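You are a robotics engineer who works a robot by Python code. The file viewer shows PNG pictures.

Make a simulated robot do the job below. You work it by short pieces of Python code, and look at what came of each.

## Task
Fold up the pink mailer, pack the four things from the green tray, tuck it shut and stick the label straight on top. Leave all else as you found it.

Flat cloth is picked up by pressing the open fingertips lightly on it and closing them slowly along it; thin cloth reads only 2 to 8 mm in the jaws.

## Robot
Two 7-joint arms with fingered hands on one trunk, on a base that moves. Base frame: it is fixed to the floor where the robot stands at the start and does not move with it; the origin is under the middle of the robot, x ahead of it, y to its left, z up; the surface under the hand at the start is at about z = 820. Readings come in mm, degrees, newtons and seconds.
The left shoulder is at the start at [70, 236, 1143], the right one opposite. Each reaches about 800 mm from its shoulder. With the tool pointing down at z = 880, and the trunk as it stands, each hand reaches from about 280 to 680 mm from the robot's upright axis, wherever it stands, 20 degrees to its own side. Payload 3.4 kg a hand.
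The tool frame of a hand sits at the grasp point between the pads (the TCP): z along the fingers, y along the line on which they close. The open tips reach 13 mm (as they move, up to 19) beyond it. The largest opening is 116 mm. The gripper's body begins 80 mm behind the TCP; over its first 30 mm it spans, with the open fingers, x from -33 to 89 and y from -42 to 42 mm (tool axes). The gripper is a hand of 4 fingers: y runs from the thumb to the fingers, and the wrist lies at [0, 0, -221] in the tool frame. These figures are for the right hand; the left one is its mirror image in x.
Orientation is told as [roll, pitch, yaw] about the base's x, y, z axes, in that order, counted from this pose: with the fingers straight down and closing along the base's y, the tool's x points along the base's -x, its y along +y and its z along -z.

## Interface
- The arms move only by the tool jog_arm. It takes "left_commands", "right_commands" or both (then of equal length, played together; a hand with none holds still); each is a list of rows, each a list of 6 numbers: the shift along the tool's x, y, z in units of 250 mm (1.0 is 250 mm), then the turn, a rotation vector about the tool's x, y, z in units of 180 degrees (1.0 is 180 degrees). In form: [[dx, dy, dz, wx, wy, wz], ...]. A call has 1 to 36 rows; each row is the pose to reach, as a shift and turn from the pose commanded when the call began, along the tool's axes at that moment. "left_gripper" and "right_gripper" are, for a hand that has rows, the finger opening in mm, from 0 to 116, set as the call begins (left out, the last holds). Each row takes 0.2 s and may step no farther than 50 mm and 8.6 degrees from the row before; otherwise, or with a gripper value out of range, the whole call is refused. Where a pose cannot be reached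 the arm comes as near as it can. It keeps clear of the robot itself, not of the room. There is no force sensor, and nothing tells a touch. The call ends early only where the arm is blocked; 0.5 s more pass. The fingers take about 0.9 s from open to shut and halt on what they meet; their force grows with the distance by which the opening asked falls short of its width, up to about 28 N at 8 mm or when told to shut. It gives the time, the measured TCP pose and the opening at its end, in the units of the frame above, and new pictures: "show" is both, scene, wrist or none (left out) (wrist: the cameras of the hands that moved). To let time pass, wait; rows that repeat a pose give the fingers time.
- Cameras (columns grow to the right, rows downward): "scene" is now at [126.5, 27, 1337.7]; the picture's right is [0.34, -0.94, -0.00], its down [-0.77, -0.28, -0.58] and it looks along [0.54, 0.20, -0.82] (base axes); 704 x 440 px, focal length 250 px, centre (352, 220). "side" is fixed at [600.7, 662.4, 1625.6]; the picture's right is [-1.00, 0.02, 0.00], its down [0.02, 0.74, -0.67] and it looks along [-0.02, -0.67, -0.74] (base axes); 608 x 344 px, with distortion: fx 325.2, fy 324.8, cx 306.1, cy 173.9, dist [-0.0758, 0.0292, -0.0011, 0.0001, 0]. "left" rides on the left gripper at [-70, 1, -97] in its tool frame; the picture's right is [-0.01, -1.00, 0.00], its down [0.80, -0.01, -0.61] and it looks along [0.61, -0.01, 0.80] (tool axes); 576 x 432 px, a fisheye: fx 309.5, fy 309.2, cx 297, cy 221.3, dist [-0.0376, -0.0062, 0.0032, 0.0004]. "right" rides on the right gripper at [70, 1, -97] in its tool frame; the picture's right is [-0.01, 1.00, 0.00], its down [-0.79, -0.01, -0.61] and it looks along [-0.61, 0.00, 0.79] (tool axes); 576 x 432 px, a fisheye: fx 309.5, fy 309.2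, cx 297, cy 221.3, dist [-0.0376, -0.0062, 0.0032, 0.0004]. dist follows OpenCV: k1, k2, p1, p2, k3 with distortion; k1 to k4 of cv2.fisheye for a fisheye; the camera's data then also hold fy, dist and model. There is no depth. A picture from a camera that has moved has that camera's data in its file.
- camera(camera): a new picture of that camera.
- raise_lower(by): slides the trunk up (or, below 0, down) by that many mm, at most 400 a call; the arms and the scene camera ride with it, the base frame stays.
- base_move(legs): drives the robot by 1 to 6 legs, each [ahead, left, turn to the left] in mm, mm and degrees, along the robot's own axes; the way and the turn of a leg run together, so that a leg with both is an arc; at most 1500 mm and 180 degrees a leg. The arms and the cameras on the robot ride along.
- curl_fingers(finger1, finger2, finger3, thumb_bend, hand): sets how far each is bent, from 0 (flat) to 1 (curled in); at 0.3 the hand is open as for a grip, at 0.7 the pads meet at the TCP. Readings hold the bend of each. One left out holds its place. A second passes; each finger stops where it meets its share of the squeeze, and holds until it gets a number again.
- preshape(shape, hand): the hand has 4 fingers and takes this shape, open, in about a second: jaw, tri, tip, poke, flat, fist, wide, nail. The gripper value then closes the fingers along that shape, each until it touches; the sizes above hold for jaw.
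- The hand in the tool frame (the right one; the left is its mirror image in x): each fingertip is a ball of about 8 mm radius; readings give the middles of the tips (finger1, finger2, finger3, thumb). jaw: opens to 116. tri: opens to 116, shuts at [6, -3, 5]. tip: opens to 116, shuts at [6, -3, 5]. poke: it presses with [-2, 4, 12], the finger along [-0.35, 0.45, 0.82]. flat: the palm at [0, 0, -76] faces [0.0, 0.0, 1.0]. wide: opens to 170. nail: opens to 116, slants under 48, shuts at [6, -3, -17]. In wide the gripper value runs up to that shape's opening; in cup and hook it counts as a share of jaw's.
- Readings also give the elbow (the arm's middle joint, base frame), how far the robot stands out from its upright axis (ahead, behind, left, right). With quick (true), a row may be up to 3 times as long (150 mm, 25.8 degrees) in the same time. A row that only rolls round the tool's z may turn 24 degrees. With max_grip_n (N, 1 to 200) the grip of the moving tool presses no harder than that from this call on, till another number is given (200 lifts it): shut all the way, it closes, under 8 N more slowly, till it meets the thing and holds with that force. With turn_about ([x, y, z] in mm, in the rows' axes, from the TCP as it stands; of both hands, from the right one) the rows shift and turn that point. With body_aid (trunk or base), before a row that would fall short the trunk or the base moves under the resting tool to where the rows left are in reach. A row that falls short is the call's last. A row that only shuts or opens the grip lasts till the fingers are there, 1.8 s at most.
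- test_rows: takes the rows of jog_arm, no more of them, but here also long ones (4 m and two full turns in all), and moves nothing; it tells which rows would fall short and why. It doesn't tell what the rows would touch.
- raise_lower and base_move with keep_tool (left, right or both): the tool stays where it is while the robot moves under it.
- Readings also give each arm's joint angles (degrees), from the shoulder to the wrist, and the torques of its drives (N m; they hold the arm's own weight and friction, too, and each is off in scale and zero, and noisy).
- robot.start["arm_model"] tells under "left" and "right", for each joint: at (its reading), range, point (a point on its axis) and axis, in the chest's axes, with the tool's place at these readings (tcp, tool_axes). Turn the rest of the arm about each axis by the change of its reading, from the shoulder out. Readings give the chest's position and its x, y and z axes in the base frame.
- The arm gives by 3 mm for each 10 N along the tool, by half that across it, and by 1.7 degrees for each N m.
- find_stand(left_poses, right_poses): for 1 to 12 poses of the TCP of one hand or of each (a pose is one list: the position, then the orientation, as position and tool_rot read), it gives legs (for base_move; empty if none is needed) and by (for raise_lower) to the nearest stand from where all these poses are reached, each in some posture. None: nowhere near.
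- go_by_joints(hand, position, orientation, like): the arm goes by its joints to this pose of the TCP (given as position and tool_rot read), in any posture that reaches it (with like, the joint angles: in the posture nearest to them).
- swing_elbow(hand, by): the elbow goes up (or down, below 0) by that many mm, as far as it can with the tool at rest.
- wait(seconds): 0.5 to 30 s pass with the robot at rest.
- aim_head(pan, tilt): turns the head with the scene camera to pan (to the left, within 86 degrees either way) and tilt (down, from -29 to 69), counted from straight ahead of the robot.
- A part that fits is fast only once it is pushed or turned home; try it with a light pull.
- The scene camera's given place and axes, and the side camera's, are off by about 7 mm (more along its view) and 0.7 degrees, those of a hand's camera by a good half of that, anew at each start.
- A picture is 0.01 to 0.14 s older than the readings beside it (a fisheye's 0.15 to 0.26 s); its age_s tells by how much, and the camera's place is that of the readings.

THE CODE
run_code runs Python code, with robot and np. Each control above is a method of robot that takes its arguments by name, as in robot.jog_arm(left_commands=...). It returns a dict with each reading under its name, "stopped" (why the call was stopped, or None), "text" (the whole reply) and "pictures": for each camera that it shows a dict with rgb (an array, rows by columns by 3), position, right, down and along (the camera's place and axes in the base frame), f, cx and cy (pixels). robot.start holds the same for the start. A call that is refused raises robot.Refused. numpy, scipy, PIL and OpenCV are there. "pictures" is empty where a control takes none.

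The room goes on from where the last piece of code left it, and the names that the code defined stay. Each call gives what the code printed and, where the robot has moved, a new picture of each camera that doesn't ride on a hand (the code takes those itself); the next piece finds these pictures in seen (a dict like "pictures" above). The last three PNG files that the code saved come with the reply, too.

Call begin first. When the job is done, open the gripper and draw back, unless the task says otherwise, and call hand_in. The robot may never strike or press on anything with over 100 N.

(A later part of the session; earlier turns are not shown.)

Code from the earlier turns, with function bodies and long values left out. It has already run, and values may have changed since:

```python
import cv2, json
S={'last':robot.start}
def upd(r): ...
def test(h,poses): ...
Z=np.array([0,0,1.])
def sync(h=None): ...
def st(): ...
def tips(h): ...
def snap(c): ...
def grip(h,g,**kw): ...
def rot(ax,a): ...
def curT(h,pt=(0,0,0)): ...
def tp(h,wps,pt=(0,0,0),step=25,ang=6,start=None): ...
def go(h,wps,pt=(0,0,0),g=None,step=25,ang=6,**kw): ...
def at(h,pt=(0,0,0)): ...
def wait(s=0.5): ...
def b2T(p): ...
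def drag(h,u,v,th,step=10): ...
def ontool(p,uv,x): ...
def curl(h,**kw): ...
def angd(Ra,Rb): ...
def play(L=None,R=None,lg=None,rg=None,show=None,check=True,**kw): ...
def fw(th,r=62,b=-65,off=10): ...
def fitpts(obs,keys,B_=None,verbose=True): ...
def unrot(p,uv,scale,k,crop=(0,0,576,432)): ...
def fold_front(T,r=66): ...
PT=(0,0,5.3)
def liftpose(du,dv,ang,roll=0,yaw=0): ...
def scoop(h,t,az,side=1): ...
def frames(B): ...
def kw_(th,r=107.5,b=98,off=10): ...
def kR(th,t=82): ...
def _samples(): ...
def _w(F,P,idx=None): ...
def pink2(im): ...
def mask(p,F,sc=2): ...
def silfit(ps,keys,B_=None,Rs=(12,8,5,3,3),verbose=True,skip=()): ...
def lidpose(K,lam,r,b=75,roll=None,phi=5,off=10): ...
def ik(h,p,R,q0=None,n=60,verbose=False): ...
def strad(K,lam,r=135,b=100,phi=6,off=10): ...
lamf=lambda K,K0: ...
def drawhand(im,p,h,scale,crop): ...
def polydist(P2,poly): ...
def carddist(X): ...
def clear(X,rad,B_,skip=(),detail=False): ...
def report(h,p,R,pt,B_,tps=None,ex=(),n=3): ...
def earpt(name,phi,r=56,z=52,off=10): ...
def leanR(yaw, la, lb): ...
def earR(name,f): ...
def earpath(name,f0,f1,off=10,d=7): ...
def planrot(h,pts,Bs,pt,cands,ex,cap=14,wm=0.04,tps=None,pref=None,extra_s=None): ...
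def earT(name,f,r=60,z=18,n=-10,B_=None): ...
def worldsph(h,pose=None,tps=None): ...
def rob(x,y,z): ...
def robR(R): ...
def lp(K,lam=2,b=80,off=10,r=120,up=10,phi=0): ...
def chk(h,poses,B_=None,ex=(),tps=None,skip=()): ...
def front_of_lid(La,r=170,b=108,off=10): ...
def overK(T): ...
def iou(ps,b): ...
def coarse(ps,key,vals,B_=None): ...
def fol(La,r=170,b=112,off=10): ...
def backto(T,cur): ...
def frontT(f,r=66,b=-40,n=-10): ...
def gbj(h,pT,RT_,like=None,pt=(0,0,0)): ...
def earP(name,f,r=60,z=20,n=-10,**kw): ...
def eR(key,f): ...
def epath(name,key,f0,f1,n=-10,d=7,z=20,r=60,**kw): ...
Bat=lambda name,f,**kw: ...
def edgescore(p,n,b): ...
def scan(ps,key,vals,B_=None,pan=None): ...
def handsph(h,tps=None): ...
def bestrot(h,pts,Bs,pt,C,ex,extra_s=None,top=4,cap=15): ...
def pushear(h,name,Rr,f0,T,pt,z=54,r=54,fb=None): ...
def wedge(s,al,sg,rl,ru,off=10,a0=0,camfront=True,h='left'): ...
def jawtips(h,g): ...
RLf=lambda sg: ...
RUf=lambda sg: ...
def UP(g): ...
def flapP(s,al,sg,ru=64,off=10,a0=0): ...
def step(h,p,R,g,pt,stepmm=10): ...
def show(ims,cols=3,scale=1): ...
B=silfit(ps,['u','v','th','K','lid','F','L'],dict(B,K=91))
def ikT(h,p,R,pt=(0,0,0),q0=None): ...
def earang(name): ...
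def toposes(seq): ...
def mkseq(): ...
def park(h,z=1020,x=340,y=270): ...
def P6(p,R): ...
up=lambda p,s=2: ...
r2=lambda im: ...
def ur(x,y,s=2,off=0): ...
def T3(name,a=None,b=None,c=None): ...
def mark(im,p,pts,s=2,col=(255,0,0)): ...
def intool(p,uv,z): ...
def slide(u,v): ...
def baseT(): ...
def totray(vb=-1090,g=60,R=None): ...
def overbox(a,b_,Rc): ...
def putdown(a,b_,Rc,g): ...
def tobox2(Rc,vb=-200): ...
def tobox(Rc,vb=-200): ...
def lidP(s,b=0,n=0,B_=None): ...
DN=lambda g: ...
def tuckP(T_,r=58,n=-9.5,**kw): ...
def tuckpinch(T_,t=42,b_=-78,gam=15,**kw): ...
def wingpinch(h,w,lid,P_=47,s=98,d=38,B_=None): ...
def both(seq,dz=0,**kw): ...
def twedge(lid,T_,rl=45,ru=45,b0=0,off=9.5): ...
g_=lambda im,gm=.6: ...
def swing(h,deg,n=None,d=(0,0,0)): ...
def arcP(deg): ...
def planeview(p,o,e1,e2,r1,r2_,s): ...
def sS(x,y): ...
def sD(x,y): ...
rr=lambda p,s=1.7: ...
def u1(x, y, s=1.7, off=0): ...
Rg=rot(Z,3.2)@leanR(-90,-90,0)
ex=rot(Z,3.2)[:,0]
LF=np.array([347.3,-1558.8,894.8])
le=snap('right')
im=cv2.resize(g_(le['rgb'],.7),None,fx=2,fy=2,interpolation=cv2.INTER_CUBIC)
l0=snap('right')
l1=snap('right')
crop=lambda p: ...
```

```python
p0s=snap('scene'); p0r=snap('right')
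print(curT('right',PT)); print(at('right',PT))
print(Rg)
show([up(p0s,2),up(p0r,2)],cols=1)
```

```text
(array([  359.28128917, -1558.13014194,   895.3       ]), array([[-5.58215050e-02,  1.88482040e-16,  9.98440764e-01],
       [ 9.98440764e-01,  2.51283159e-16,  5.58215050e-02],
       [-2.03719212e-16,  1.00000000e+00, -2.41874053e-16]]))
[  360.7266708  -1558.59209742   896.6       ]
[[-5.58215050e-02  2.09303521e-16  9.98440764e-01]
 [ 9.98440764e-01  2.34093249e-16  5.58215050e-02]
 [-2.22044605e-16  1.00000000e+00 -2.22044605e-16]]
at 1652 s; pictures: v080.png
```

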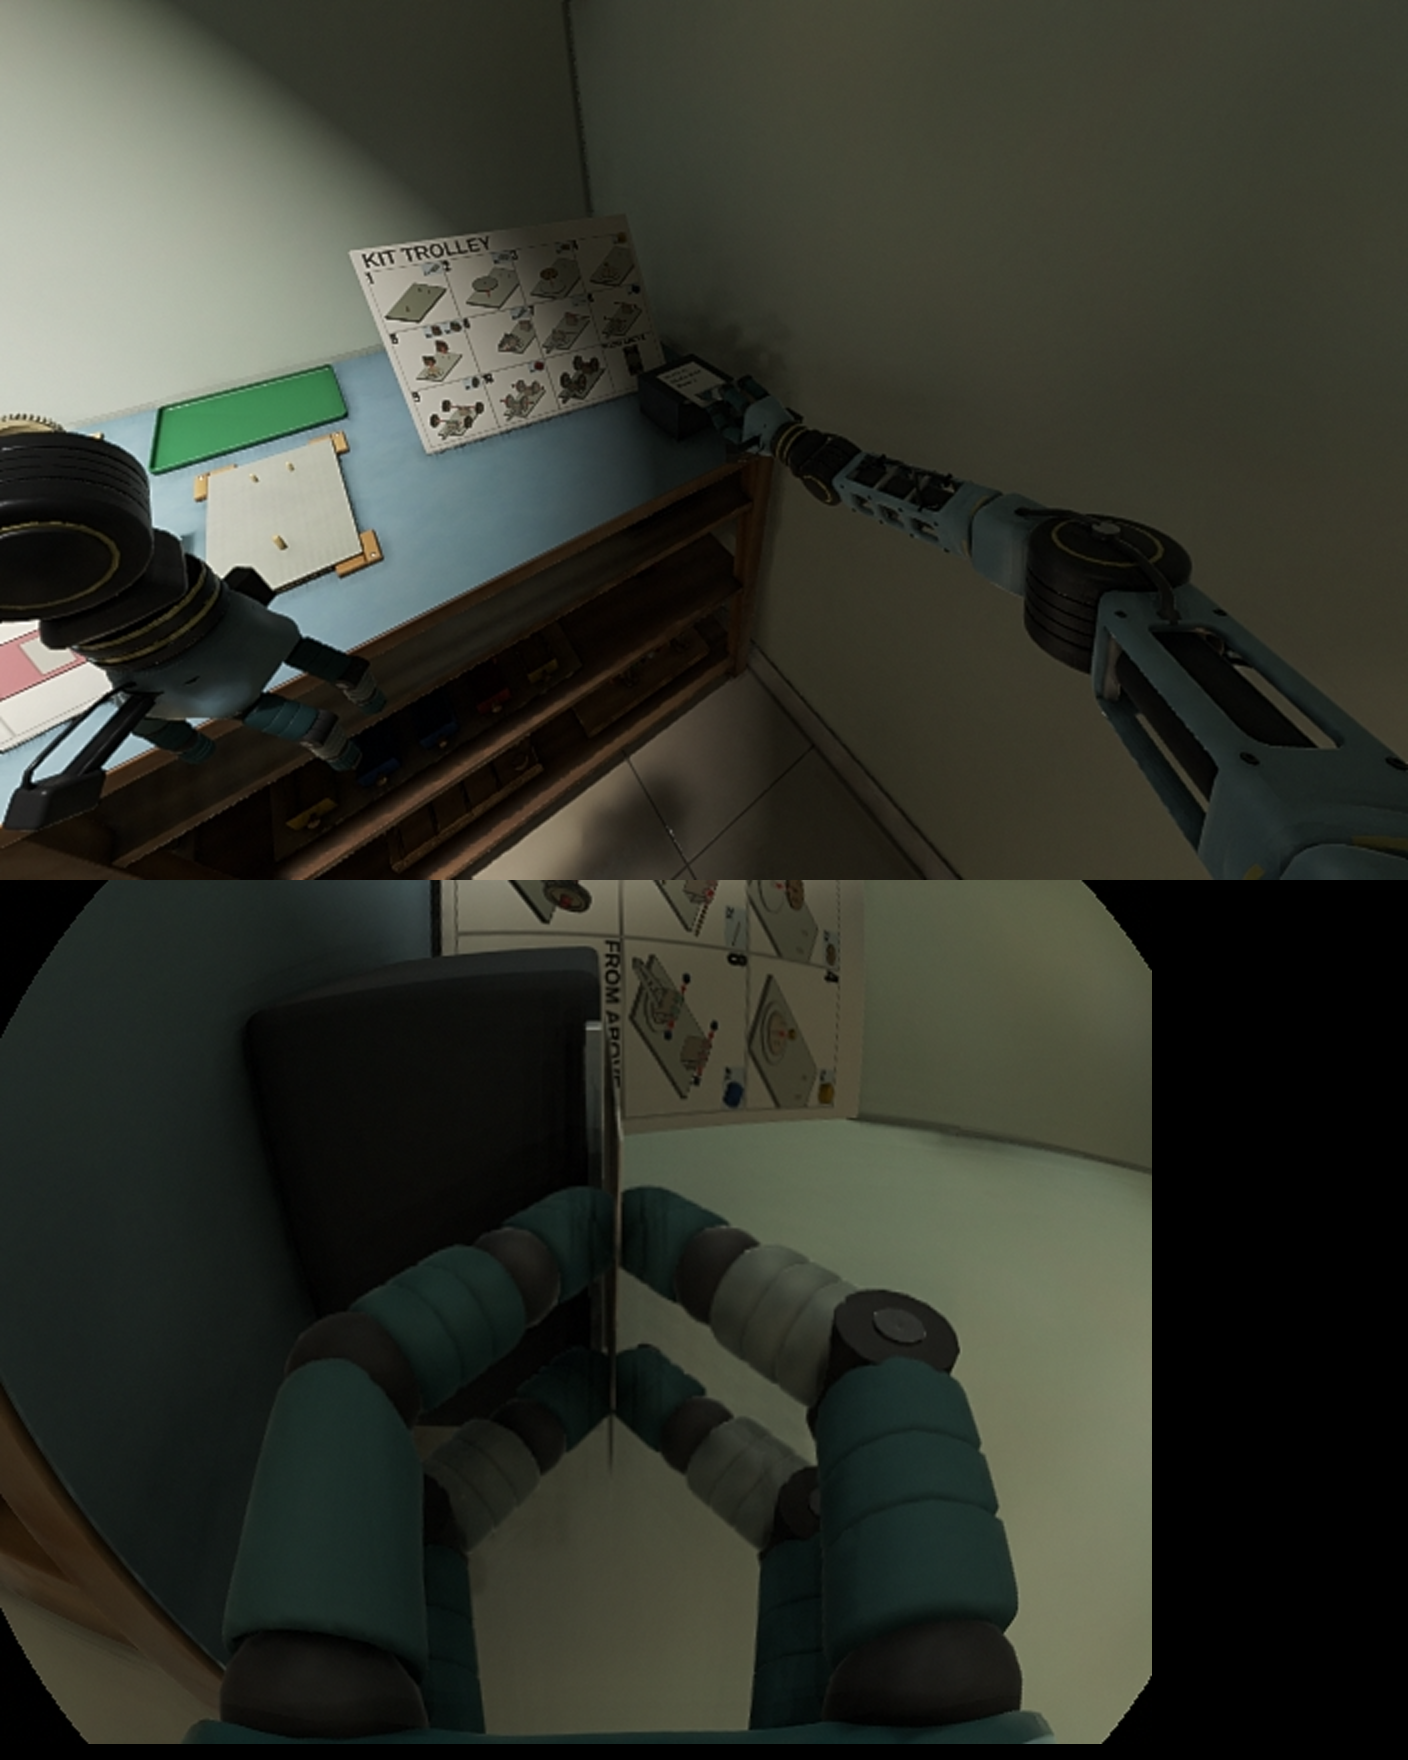

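```python
p_now,R_now=curT('right',PT)
P_pick=p_now.copy()
r=go('right',[(p_now+np.array([0,0,6.]),R_now)],pt=PT,step=3)
print(at('right',PT), S['last']['right_gripper_width'], S['last']['right_joint torques'])
p1r=snap('right')
def crop(p,x0,x1,y0,y1,s=3,g=0.6):
    import cv2
    im=p['rgb'][y0:y1,x0:x1]
    im=(255*(im/255.)**g).astype(np.uint8)
    return cv2.resize(im,None,fx=s,fy=s,interpolation=cv2.INTER_CUBIC)
show([crop(p0r,200,400,0,320),crop(p1r,200,400,0,320)],cols=2)
```

```text
[  359.82066062 -1558.42137677   900.1       ] 0.3 [15.98, 0.34, 4.79, 0.06, 0.05, 0.97, 0.1]
at 1653 s; pictures: scene, side, v081.png
```

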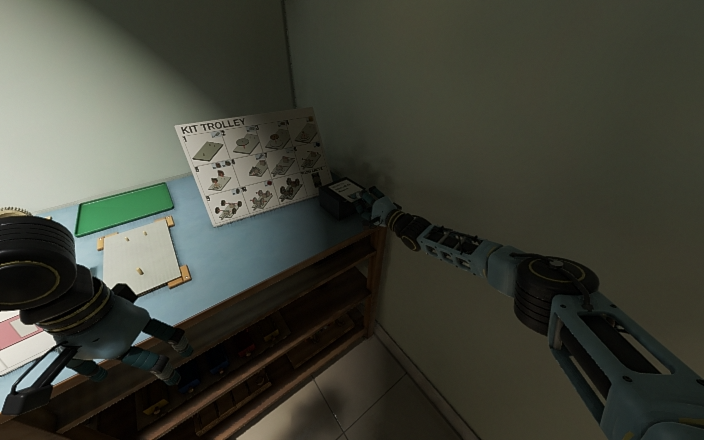

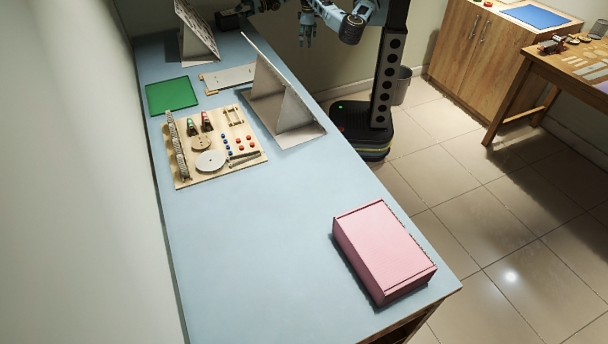

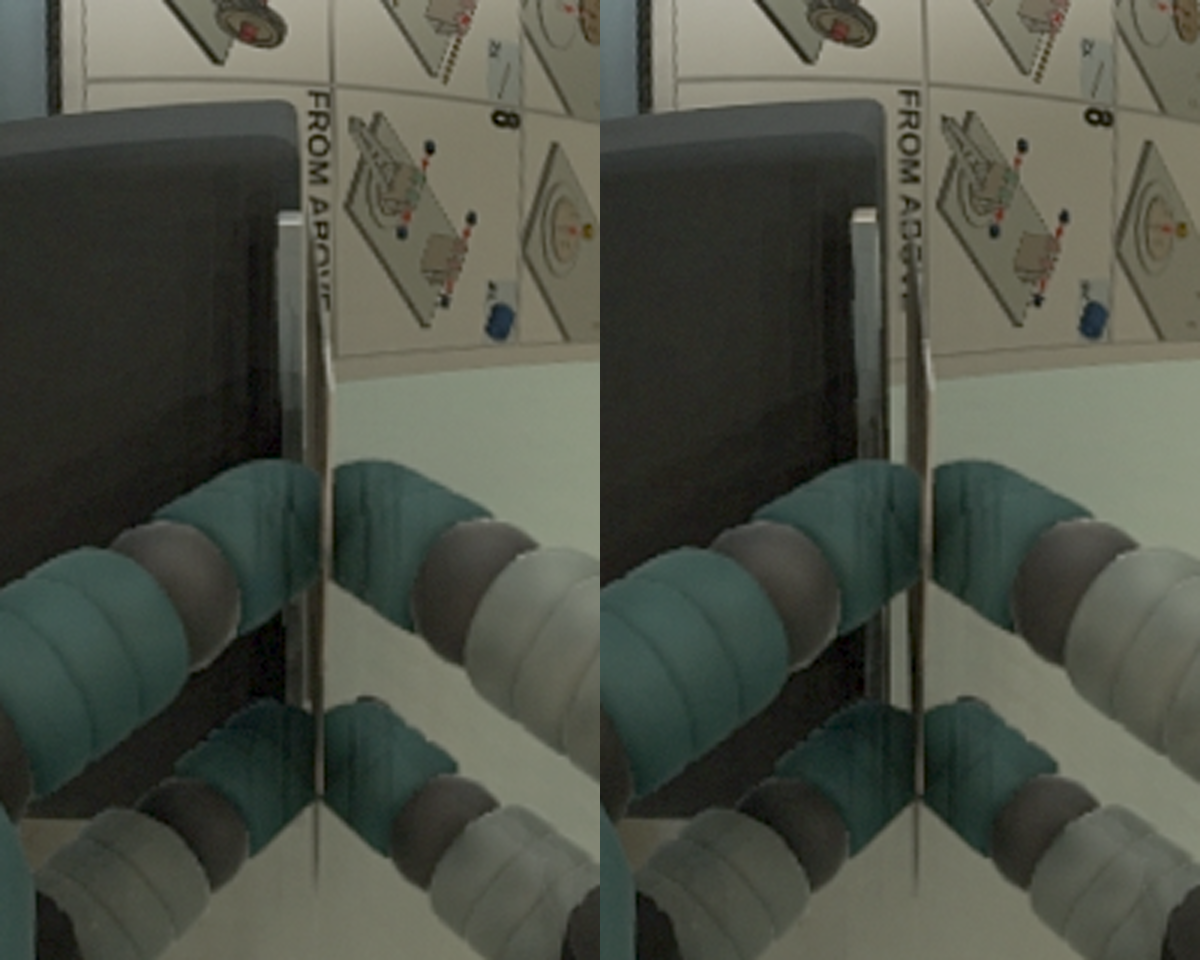

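```python
r=go('right',[(P_pick+np.array([1.0,0,18.]),R_now)],pt=PT,step=3)
print(at('right',PT), S['last']['right_gripper_width'], S['last']['right_joint torques'])
p2r=snap('right'); p2s=snap('scene')
show([crop(p2r,200,400,0,320),crop(p2s,290,410,150,270,s=8)],cols=2)
```

```text
[  360.08326975 -1558.31637077   912.59074982] 0.3 [15.98, -0.44, 4.1, -0.43, -0.05, 1.09, 0.2]
at 1654 s; pictures: scene, side, v082.png
```

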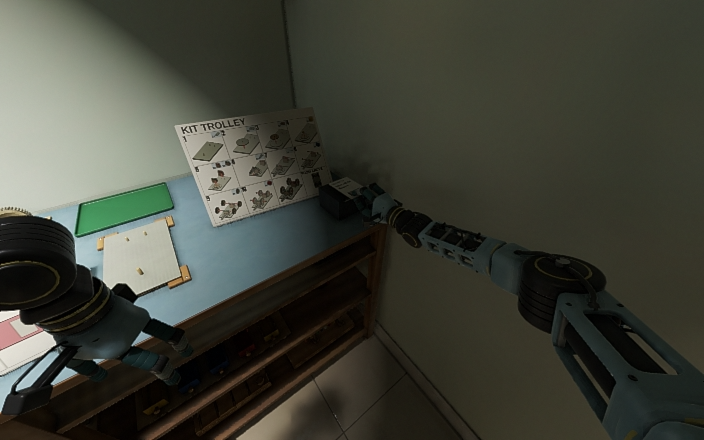

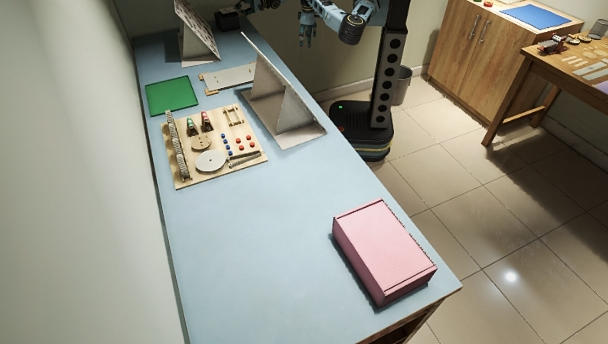

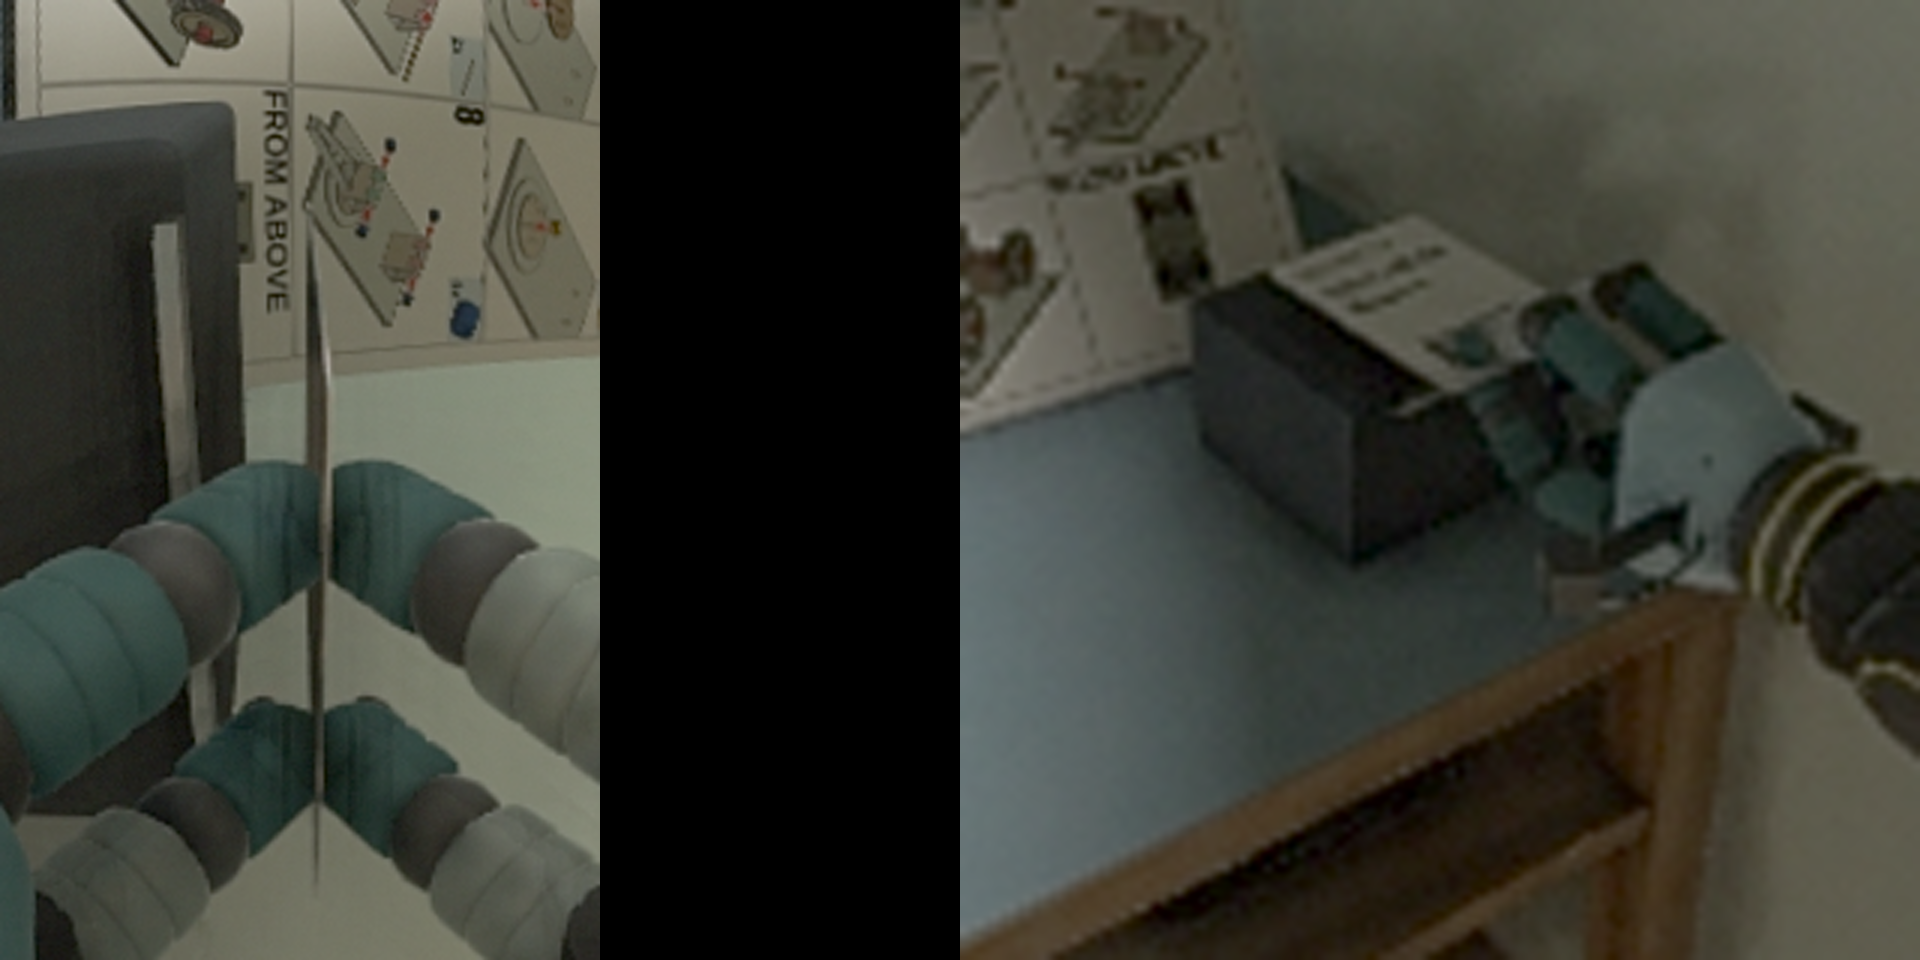

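```python
r=go('right',[(P_pick+np.array([0.0,0,45.]),R_now)],pt=PT,step=8)
r=robot.raise_lower(by=110); S['last']=r; sync()
st()
print(baseT())
p3r=snap('right'); p3s=snap('scene')
show([crop(p3r,100,500,0,432,s=2),crop(p3s,270,440,130,300,s=5)],cols=2)
```

```text
left [  171.  -1001.5  1031.2] [  0.    0.  140.7] jaw 90.6 err [0.6 0.6 0.1] q [  66   79  -53  135   96 -102  -44] elb [ 110. -708. 1185.]
right [  353.7 -1558.8  1049.8] [ 89.9  -0.2 -86.9] jaw 0.3 err [-0.5  0.7 -0.1] q [ 77  30 -96  56  69  18  17] elb [ -158. -1530.  1140.]
t 1657.2 base [ -262. -1073.] -29.4 chest z 1200.9
(array([ -262.44229092, -1072.54387973]), -29.4)
at 1657 s; pictures: scene, side, v083.png
```

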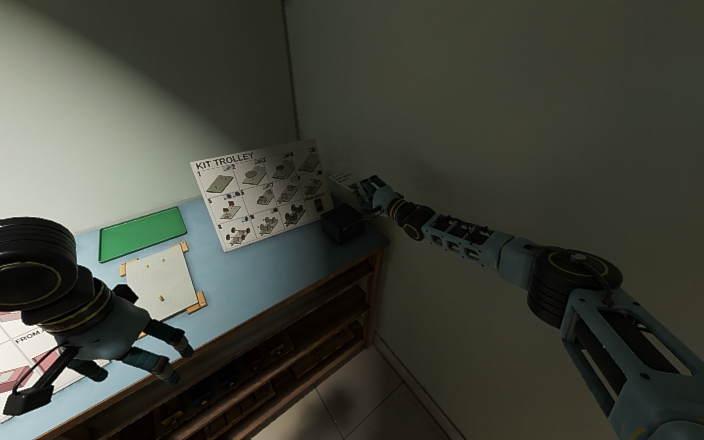

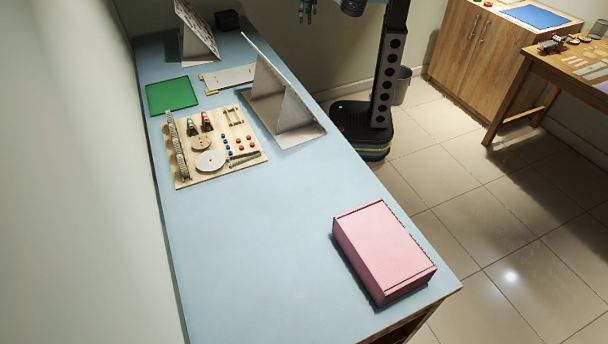

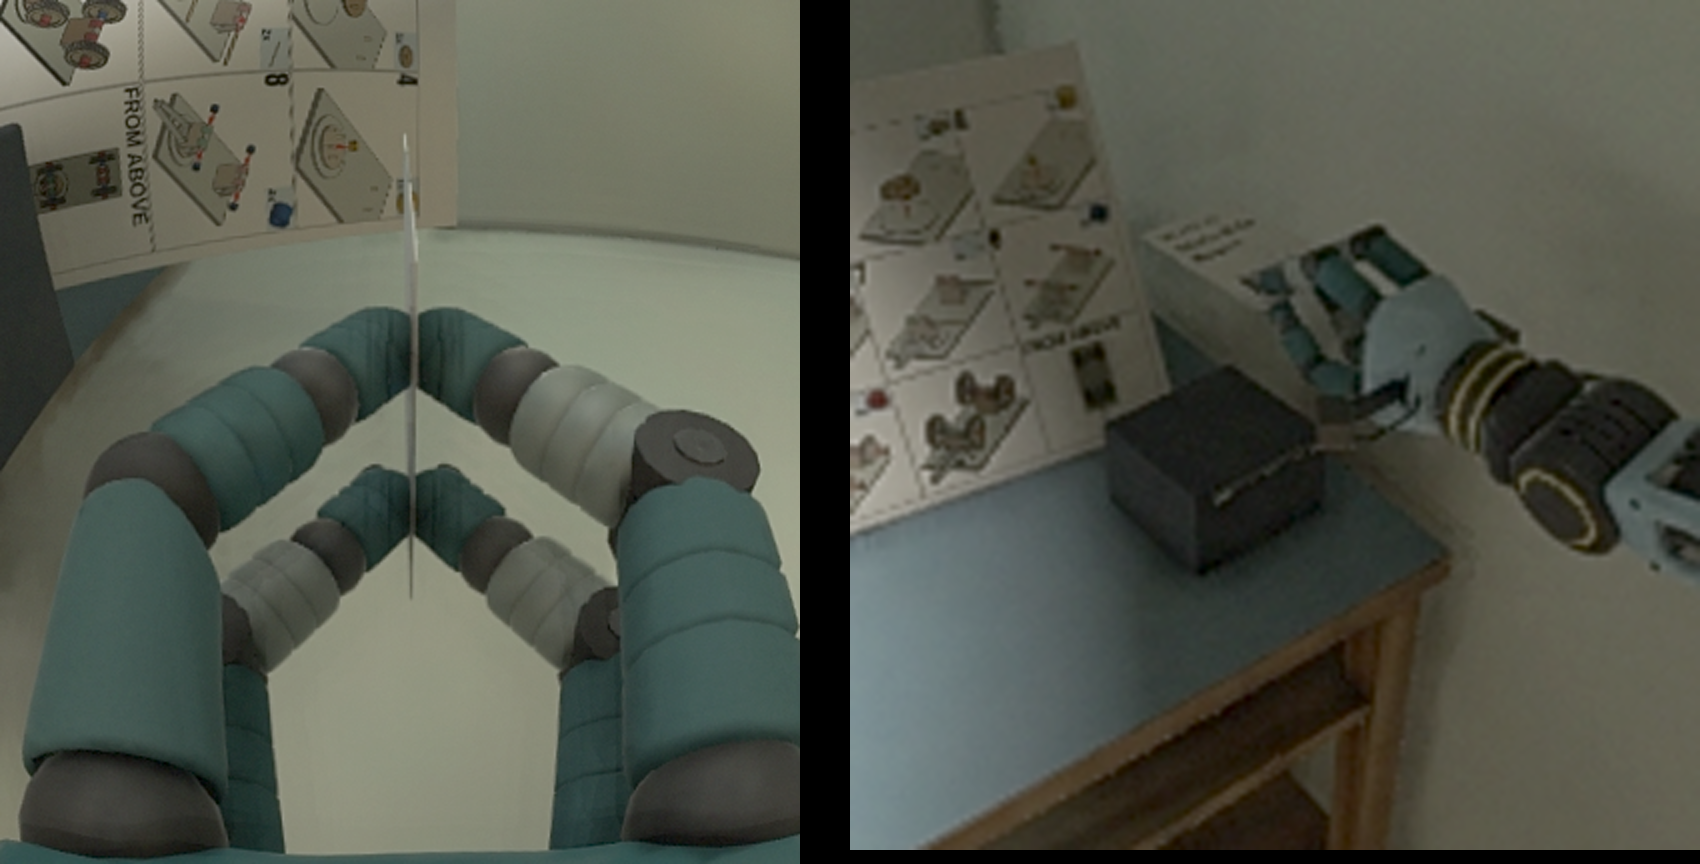

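```python
r=slide(-420,-850)
st()
print(S['last']['stopped'])
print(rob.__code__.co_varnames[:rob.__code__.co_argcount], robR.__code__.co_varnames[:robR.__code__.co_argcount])
p4s=snap('scene')
show([up(p4s,2)],cols=1)
```

```text
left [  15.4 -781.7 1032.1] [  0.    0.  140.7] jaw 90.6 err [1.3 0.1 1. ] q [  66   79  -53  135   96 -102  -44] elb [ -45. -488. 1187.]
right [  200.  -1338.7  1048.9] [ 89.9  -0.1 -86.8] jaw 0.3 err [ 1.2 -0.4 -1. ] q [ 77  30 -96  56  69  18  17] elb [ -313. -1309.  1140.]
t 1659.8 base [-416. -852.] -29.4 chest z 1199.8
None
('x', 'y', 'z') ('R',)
at 1660 s; pictures: scene, side, v084.png
```

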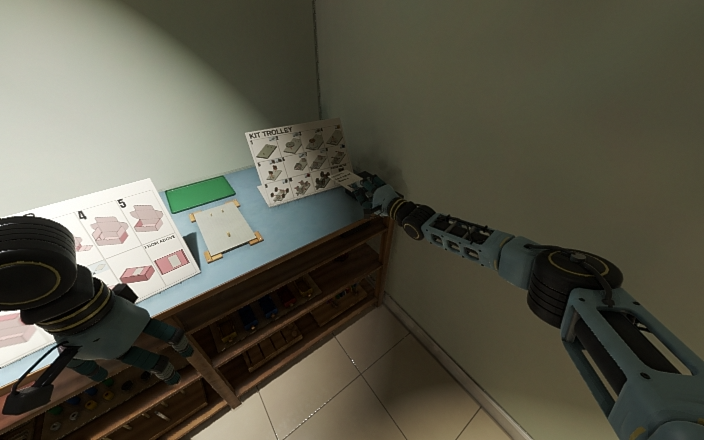

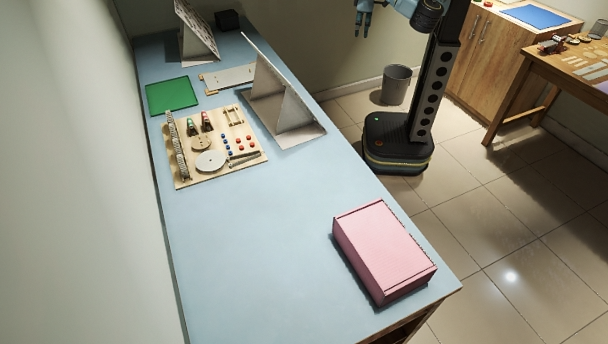

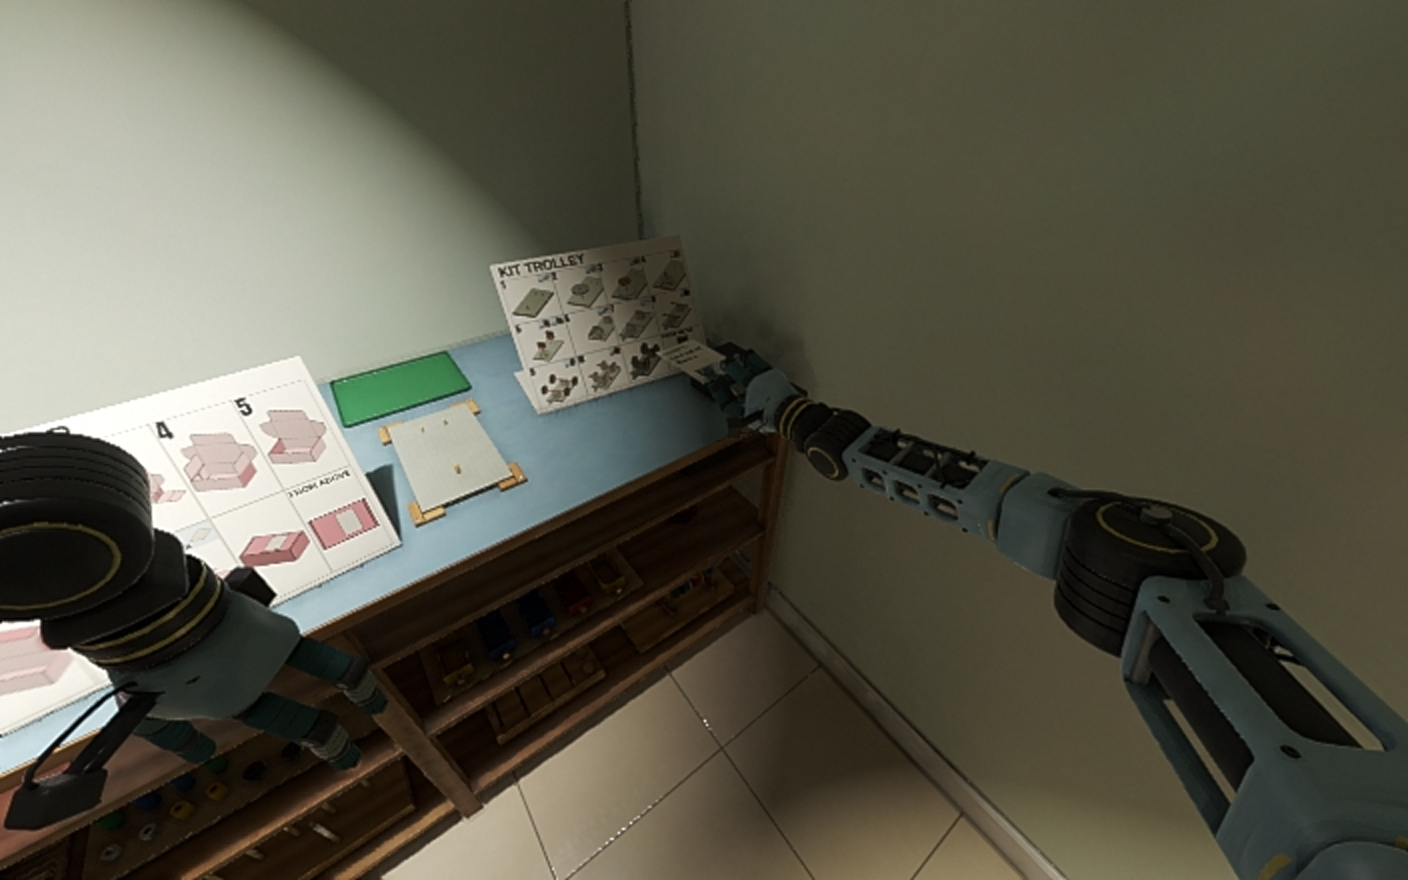

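```python
def virt(p,R,bu,bv,bh,cz):
    (cu,cv),ch=baseT(); czn=S['last']['chest position'][2]
    D=rot(Z,ch-bh)
    q=D@(np.array(p,float)-np.array([bu,bv,0]))+np.array([cu,cv,czn-cz])
    return q,D@R
def labR(tilt,yaw=0):
    # tool z along +a pitched down by tilt; tool y up
    return rot(Z,B['th']+yaw)@rot(np.array([0,1.,0]),tilt)@leanR(-90,-90,0)
print(labR(20).round(2))
pl=b2T([58-103*np.cos(np.radians(20)),-20,80+103*np.sin(np.radians(20))])
print(pl)
print(ikT('right',*virt(pl,labR(20),-90,130,-20,1200),pt=PT))
import inspect
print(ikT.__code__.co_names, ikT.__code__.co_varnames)
print(leanR(180,0,0).round(2), leanR(180,20,0).round(2), leanR(180,0,20).round(2))
```

```text
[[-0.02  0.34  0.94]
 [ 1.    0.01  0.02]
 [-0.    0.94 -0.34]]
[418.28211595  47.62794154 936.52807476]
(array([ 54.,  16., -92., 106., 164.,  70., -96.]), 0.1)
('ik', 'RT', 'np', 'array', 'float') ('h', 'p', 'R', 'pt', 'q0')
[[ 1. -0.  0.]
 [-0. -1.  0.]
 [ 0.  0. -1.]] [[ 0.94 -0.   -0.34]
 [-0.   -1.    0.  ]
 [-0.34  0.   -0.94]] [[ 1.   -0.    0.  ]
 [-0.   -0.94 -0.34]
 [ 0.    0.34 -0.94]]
at 1660 s; pictures: none, as the robot has not moved
```

```python
am=robot.start['arm_model']['right']
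print([ (j['range']) for j in am['joints']] if 'joints' in am else am.keys())
for (bu,bv,bh,cz) in [(-90,130,-20,1200),(-150,130,-20,1170),(-200,100,-20,1150),(-150,70,-30,1150),(-200,150,-30,1150),(-150,150,-40,1150),(-180,70,0,1150)]:
    print(bu,bv,bh,cz, ikT('right',*virt(pl,labR(20),bu,bv,bh,cz),pt=PT), ikT('left',*virt(b2T([48,-20,85]),leanR(180+0,-25,0),bu,bv,bh,cz),pt=PT))
```

```text
dict_keys(['at', 'range', 'point', 'axis', 'slides', 'tcp', 'tool_axes'])
-90 130 -20 1200 (array([ 54.,  16., -92., 106., 164.,  70., -96.]), 0.1) (array([ 67.,  27., -75.,  88.,  45., -87., -13.]), 0.0)
-150 130 -20 1170 (array([  43.,    8.,  -71.,   96.,  164.,   61., -116.]), 0.1) (array([ 74.,  23., -75.,  73.,  50., -83., -22.]), 0.0)
-200 100 -20 1150 (array([ 65.,   0., -87.,  80.,  -3., -60.,  80.]), 0.0) (array([ 77.,  23., -75.,  62.,  54., -80., -32.]), 0.0)
-150 70 -30 1150 (array([ 63., -12., -91.,  79.,  -4., -62.,  80.]), 0.0) (array([ 66.,  53., -65.,  97.,  53., -88., -20.]), 0.0)
-200 150 -30 1150 (array([ 63.,  -6., -85.,  73.,  -2., -49.,  72.]), 0.0) (array([ 75.,  33., -72.,  69.,  53., -83., -26.]), 0.0)
-150 150 -40 1150 (array([ 59., -11., -86.,  77.,  -3., -50.,  68.]), 0.0) (array([ 65.,  55., -65.,  97.,  52., -90., -13.]), 0.0)
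-180 70 0 1150 (array([  45.,   20.,  -67.,  104.,  164.,   76., -109.]), 0.1) (array([ 84., -16., -81.,  20.,  63., -68., -51.]), 0.3)
at 1660 s; pictures: none, as the robot has not moved
```

```python
print(am['range'])
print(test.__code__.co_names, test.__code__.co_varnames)
p_c,R_c=curT('right',PT)
for (bu,bv,bh,cz) in [(-200,150,-30,1150),(-150,150,-40,1150),(-200,200,-40,1150)]:
    q,R=virt(pl+np.array([0,0,40]),labR(20),bu,bv,bh,cz)
    print(q.round(), p_c.round())
    poses=tp('right',[(q,R)],pt=PT,step=40,ang=8)
    print(len(poses))
    try: print(test('right',poses))
    except Exception as e: print('E',e)
```

```text
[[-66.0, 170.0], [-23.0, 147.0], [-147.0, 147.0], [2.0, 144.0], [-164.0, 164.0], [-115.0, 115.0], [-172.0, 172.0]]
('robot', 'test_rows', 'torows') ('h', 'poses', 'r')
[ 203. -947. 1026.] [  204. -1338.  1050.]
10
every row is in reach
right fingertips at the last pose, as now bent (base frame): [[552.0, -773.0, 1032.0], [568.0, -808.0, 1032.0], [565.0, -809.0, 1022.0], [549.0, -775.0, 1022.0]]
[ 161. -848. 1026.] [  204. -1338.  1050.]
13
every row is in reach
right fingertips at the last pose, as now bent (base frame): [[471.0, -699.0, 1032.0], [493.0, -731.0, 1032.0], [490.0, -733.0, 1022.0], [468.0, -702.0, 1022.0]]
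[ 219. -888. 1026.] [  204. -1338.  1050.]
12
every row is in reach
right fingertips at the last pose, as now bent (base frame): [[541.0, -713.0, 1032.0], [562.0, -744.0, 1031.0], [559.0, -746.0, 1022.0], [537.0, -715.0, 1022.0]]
at 1660 s; pictures: scene, side
```

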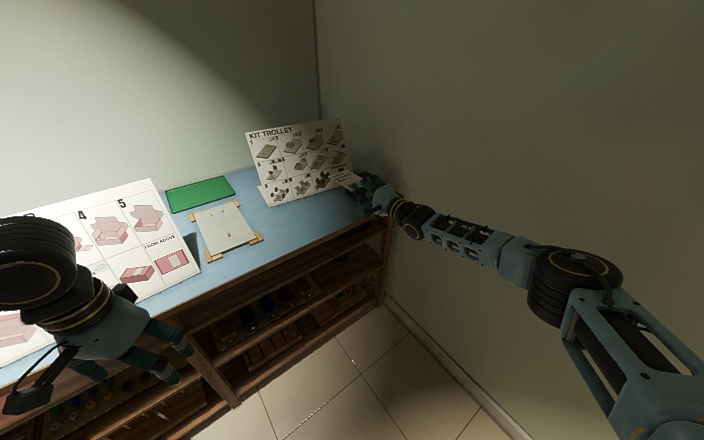

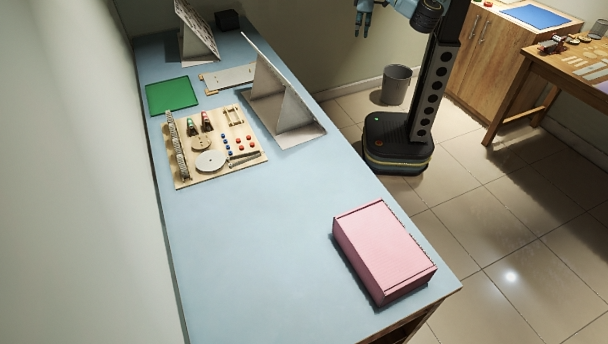

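```python
r=slide(-420,-350); print(S['last']['stopped']); st()
r=robot.aim_head(pan=80,tilt=35); S['last']=r
pA=r['pictures']['scene']
show([up(pA,2)],cols=1)
```

```text
None
left [  13.9 -274.8 1031.3] [1.000e-01 0.000e+00 1.413e+02] jaw 90.6 err [-0.3  1.1  0.2] q [  66   79  -53  135   96 -102  -44] elb [ -45.   17. 1185.]
right [ 205.4 -831.3 1049.7] [ 89.9  -0.1 -86.1] jaw 0.3 err [ 0.9 -1.2 -0.2] q [ 77  30 -96  56  69  18  17] elb [-308. -805. 1143.]
t 1663.4 base [-415. -347.] -29.0 chest z 1200.9
at 1665 s; pictures: scene, side, v085.png
```

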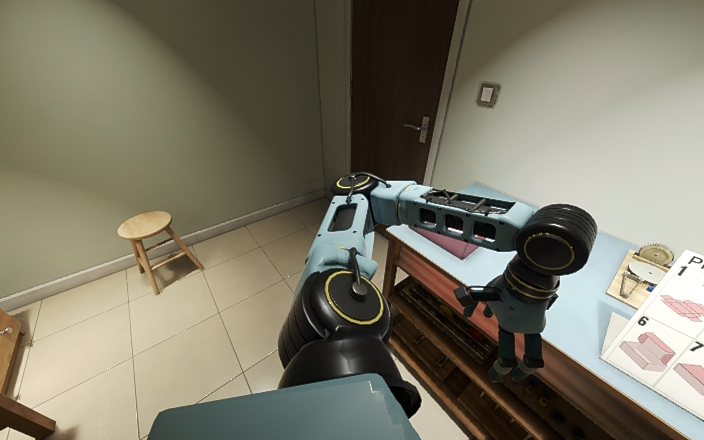

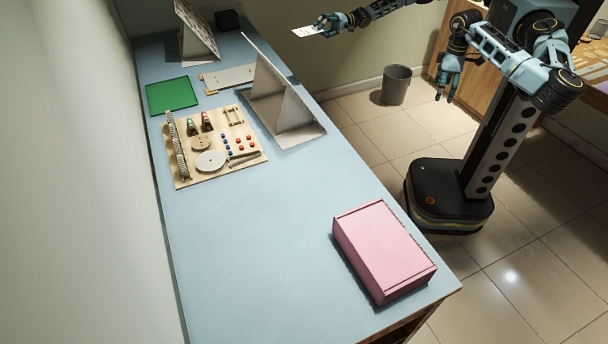

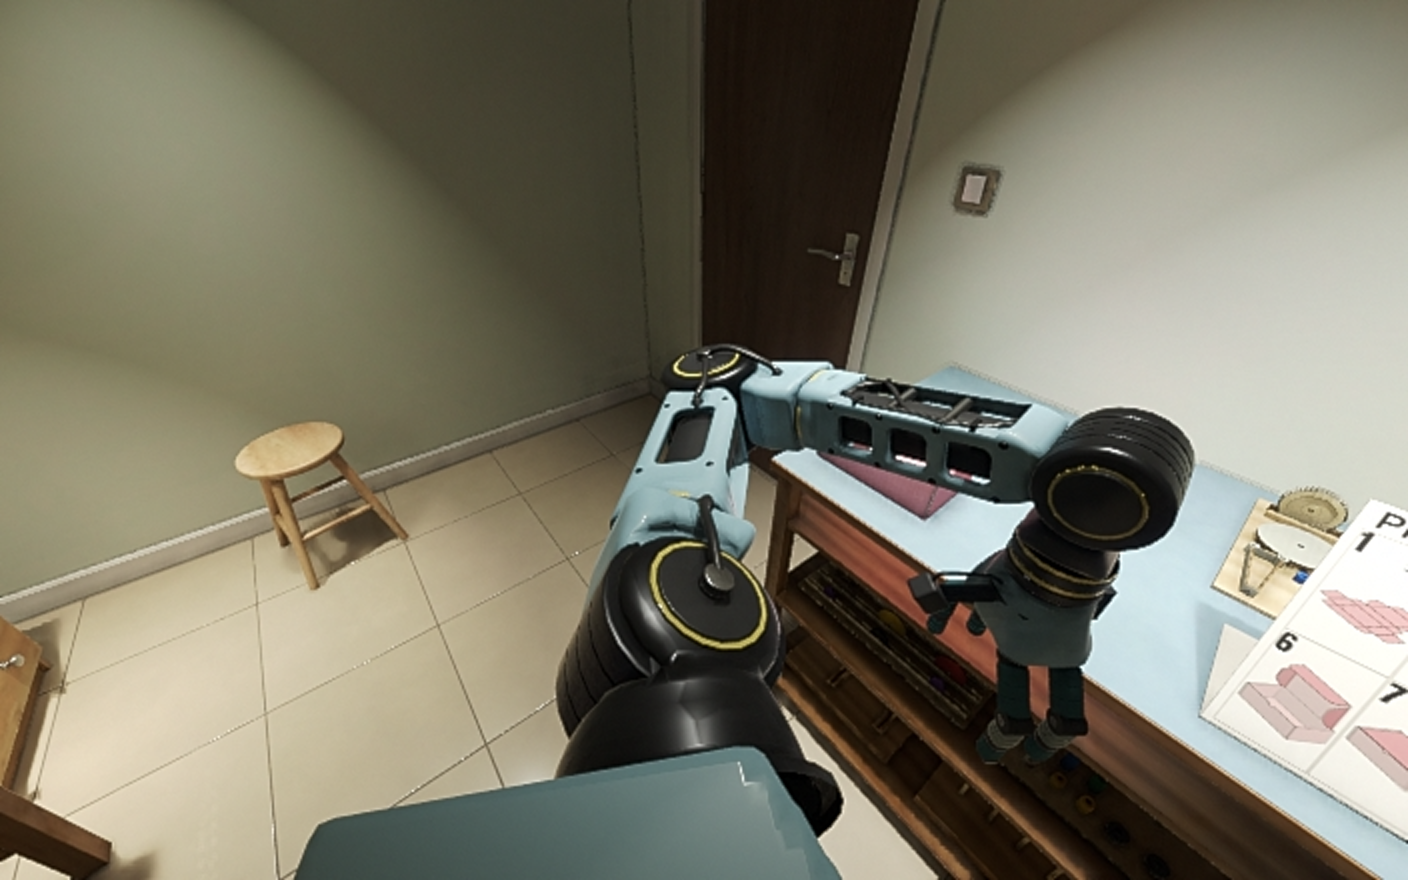

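```python
r=robot.aim_head(pan=10,tilt=35); S['last']=r
pA=r['pictures']['scene']
r=slide(-420,150); print(S['last']['stopped']); st()
show([up(pA,2)],cols=1)
```

```text
None
left [   7.   228.5 1032.7] [1.000e-01 0.000e+00 1.413e+02] jaw 90.6 err [-1.2  1.1  1.6] q [  66   79  -53  135   96 -102  -44] elb [ -52.  517. 1188.]
right [ 198.5 -325.8 1050.1] [ 89.9  -0.2 -86.4] jaw 0.3 err [0.8 1.4 0.2] q [ 77  30 -96  56  69  18  17] elb [-316. -306. 1142.]
t 1670.7 base [-421.  149.] -28.7 chest z 1200.4
at 1671 s; pictures: scene, side, v086.png
```

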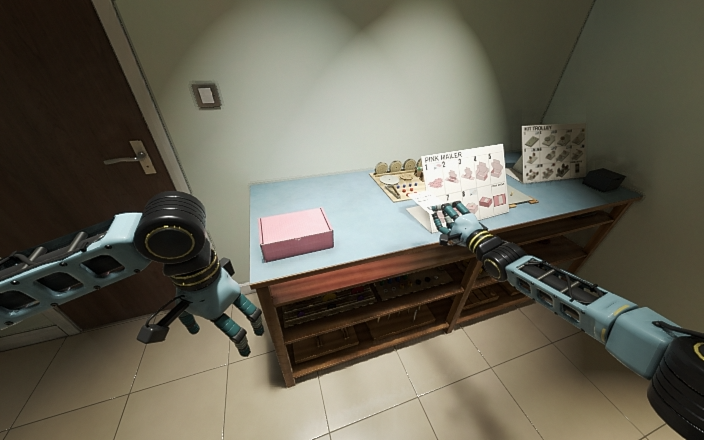

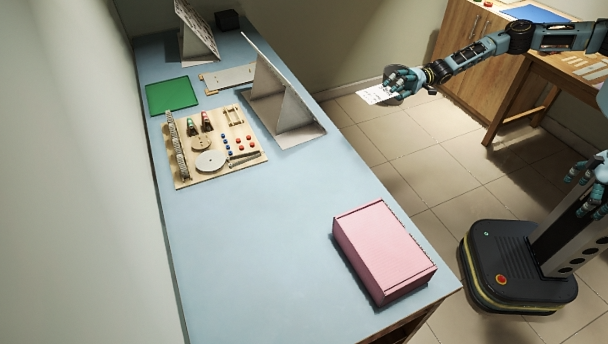

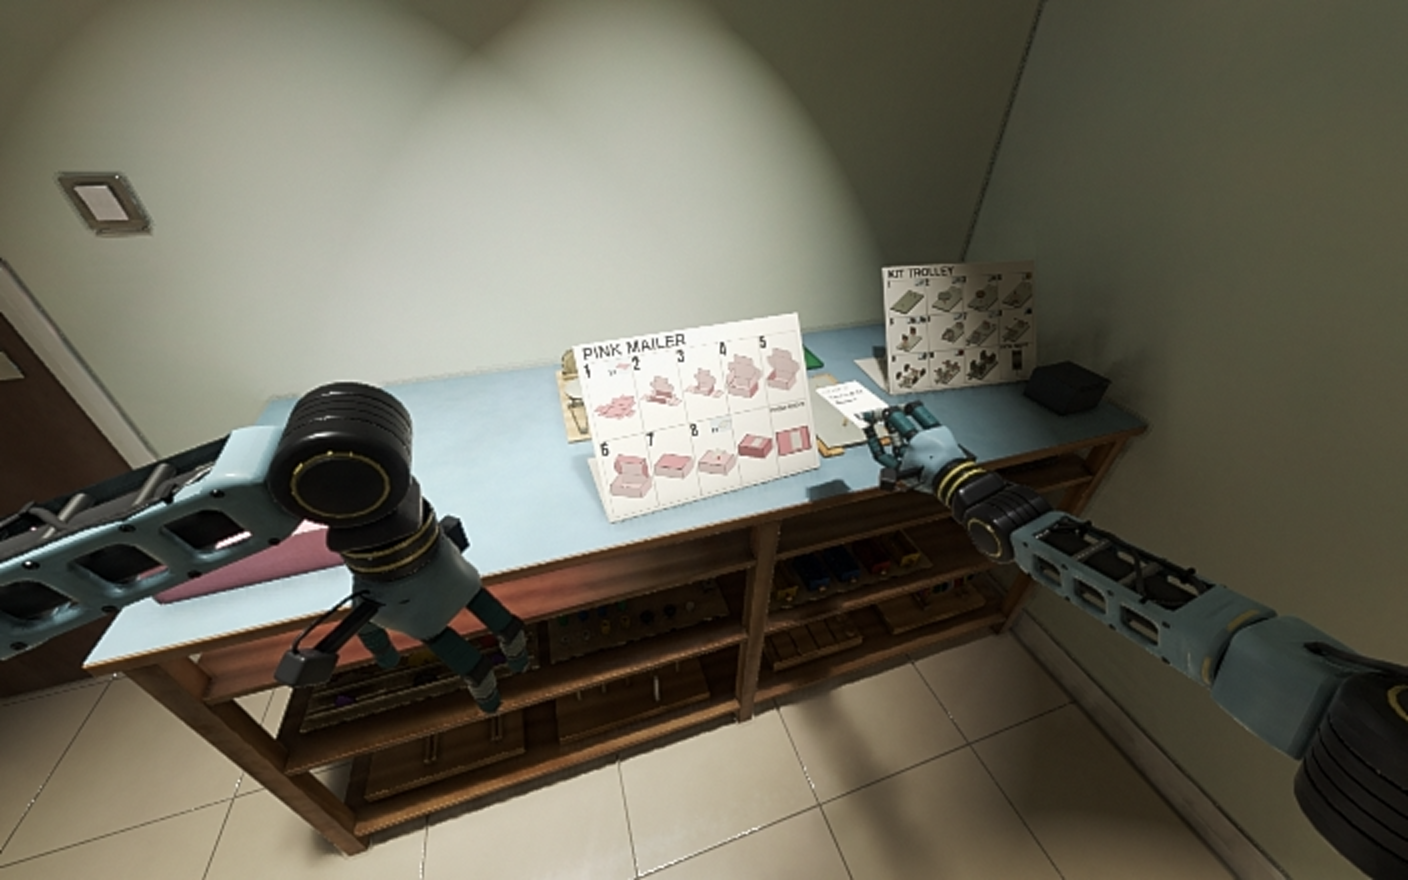

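```python
pL,RL=curT('left',PT)
L=tp('left',[(pL+np.array([60,110,30]),RL)],pt=PT)
play(L=L)
go('right',[(np.array([190,-90,1050.]),labR(10))],pt=PT,step=20,ang=4)
st()
r=slide(-200,150); print(S['last']['stopped']); st()
r=robot.aim_head(pan=18,tilt=45); S['last']=r
pA=r['pictures']['scene']
show([up(pA,2)],cols=1)
```

```text
left [  70.   339.4 1062.2] [1.000e-01 0.000e+00 1.413e+02] jaw 90.6 err [1.8 1.9 1.1] q [  65   99  -50  124  102 -100  -73] elb [-119.  568. 1225.]
right [ 185.7  -89.2 1052.8] [ 79.9  -0.1 -88.8] jaw 0.3 err [0.9 1.  1.9] q [ 28  -9 -29  89   2 -38   4] elb [-316. -109.  979.]
t 1675.5 base [-421.  149.] -28.7 chest z 1200.8
None
left [ 292.9  339.1 1063.5] [1.000e-01 1.000e-01 1.413e+02] jaw 90.6 err [-0.7  1.7  1.4] q [  65   99  -50  124  102 -100  -73] elb [ 100.  569. 1227.]
right [ 409.8  -89.6 1052. ] [ 79.9  -0.1 -88.8] jaw 0.3 err [0.  0.8 1.3] q [ 28  -9 -29  89   3 -38   4] elb [ -94. -110.  978.]
t 1678.0 base [-192.  153.] -28.8 chest z 1200.5
at 1679 s; pictures: scene, side, v087.png
```

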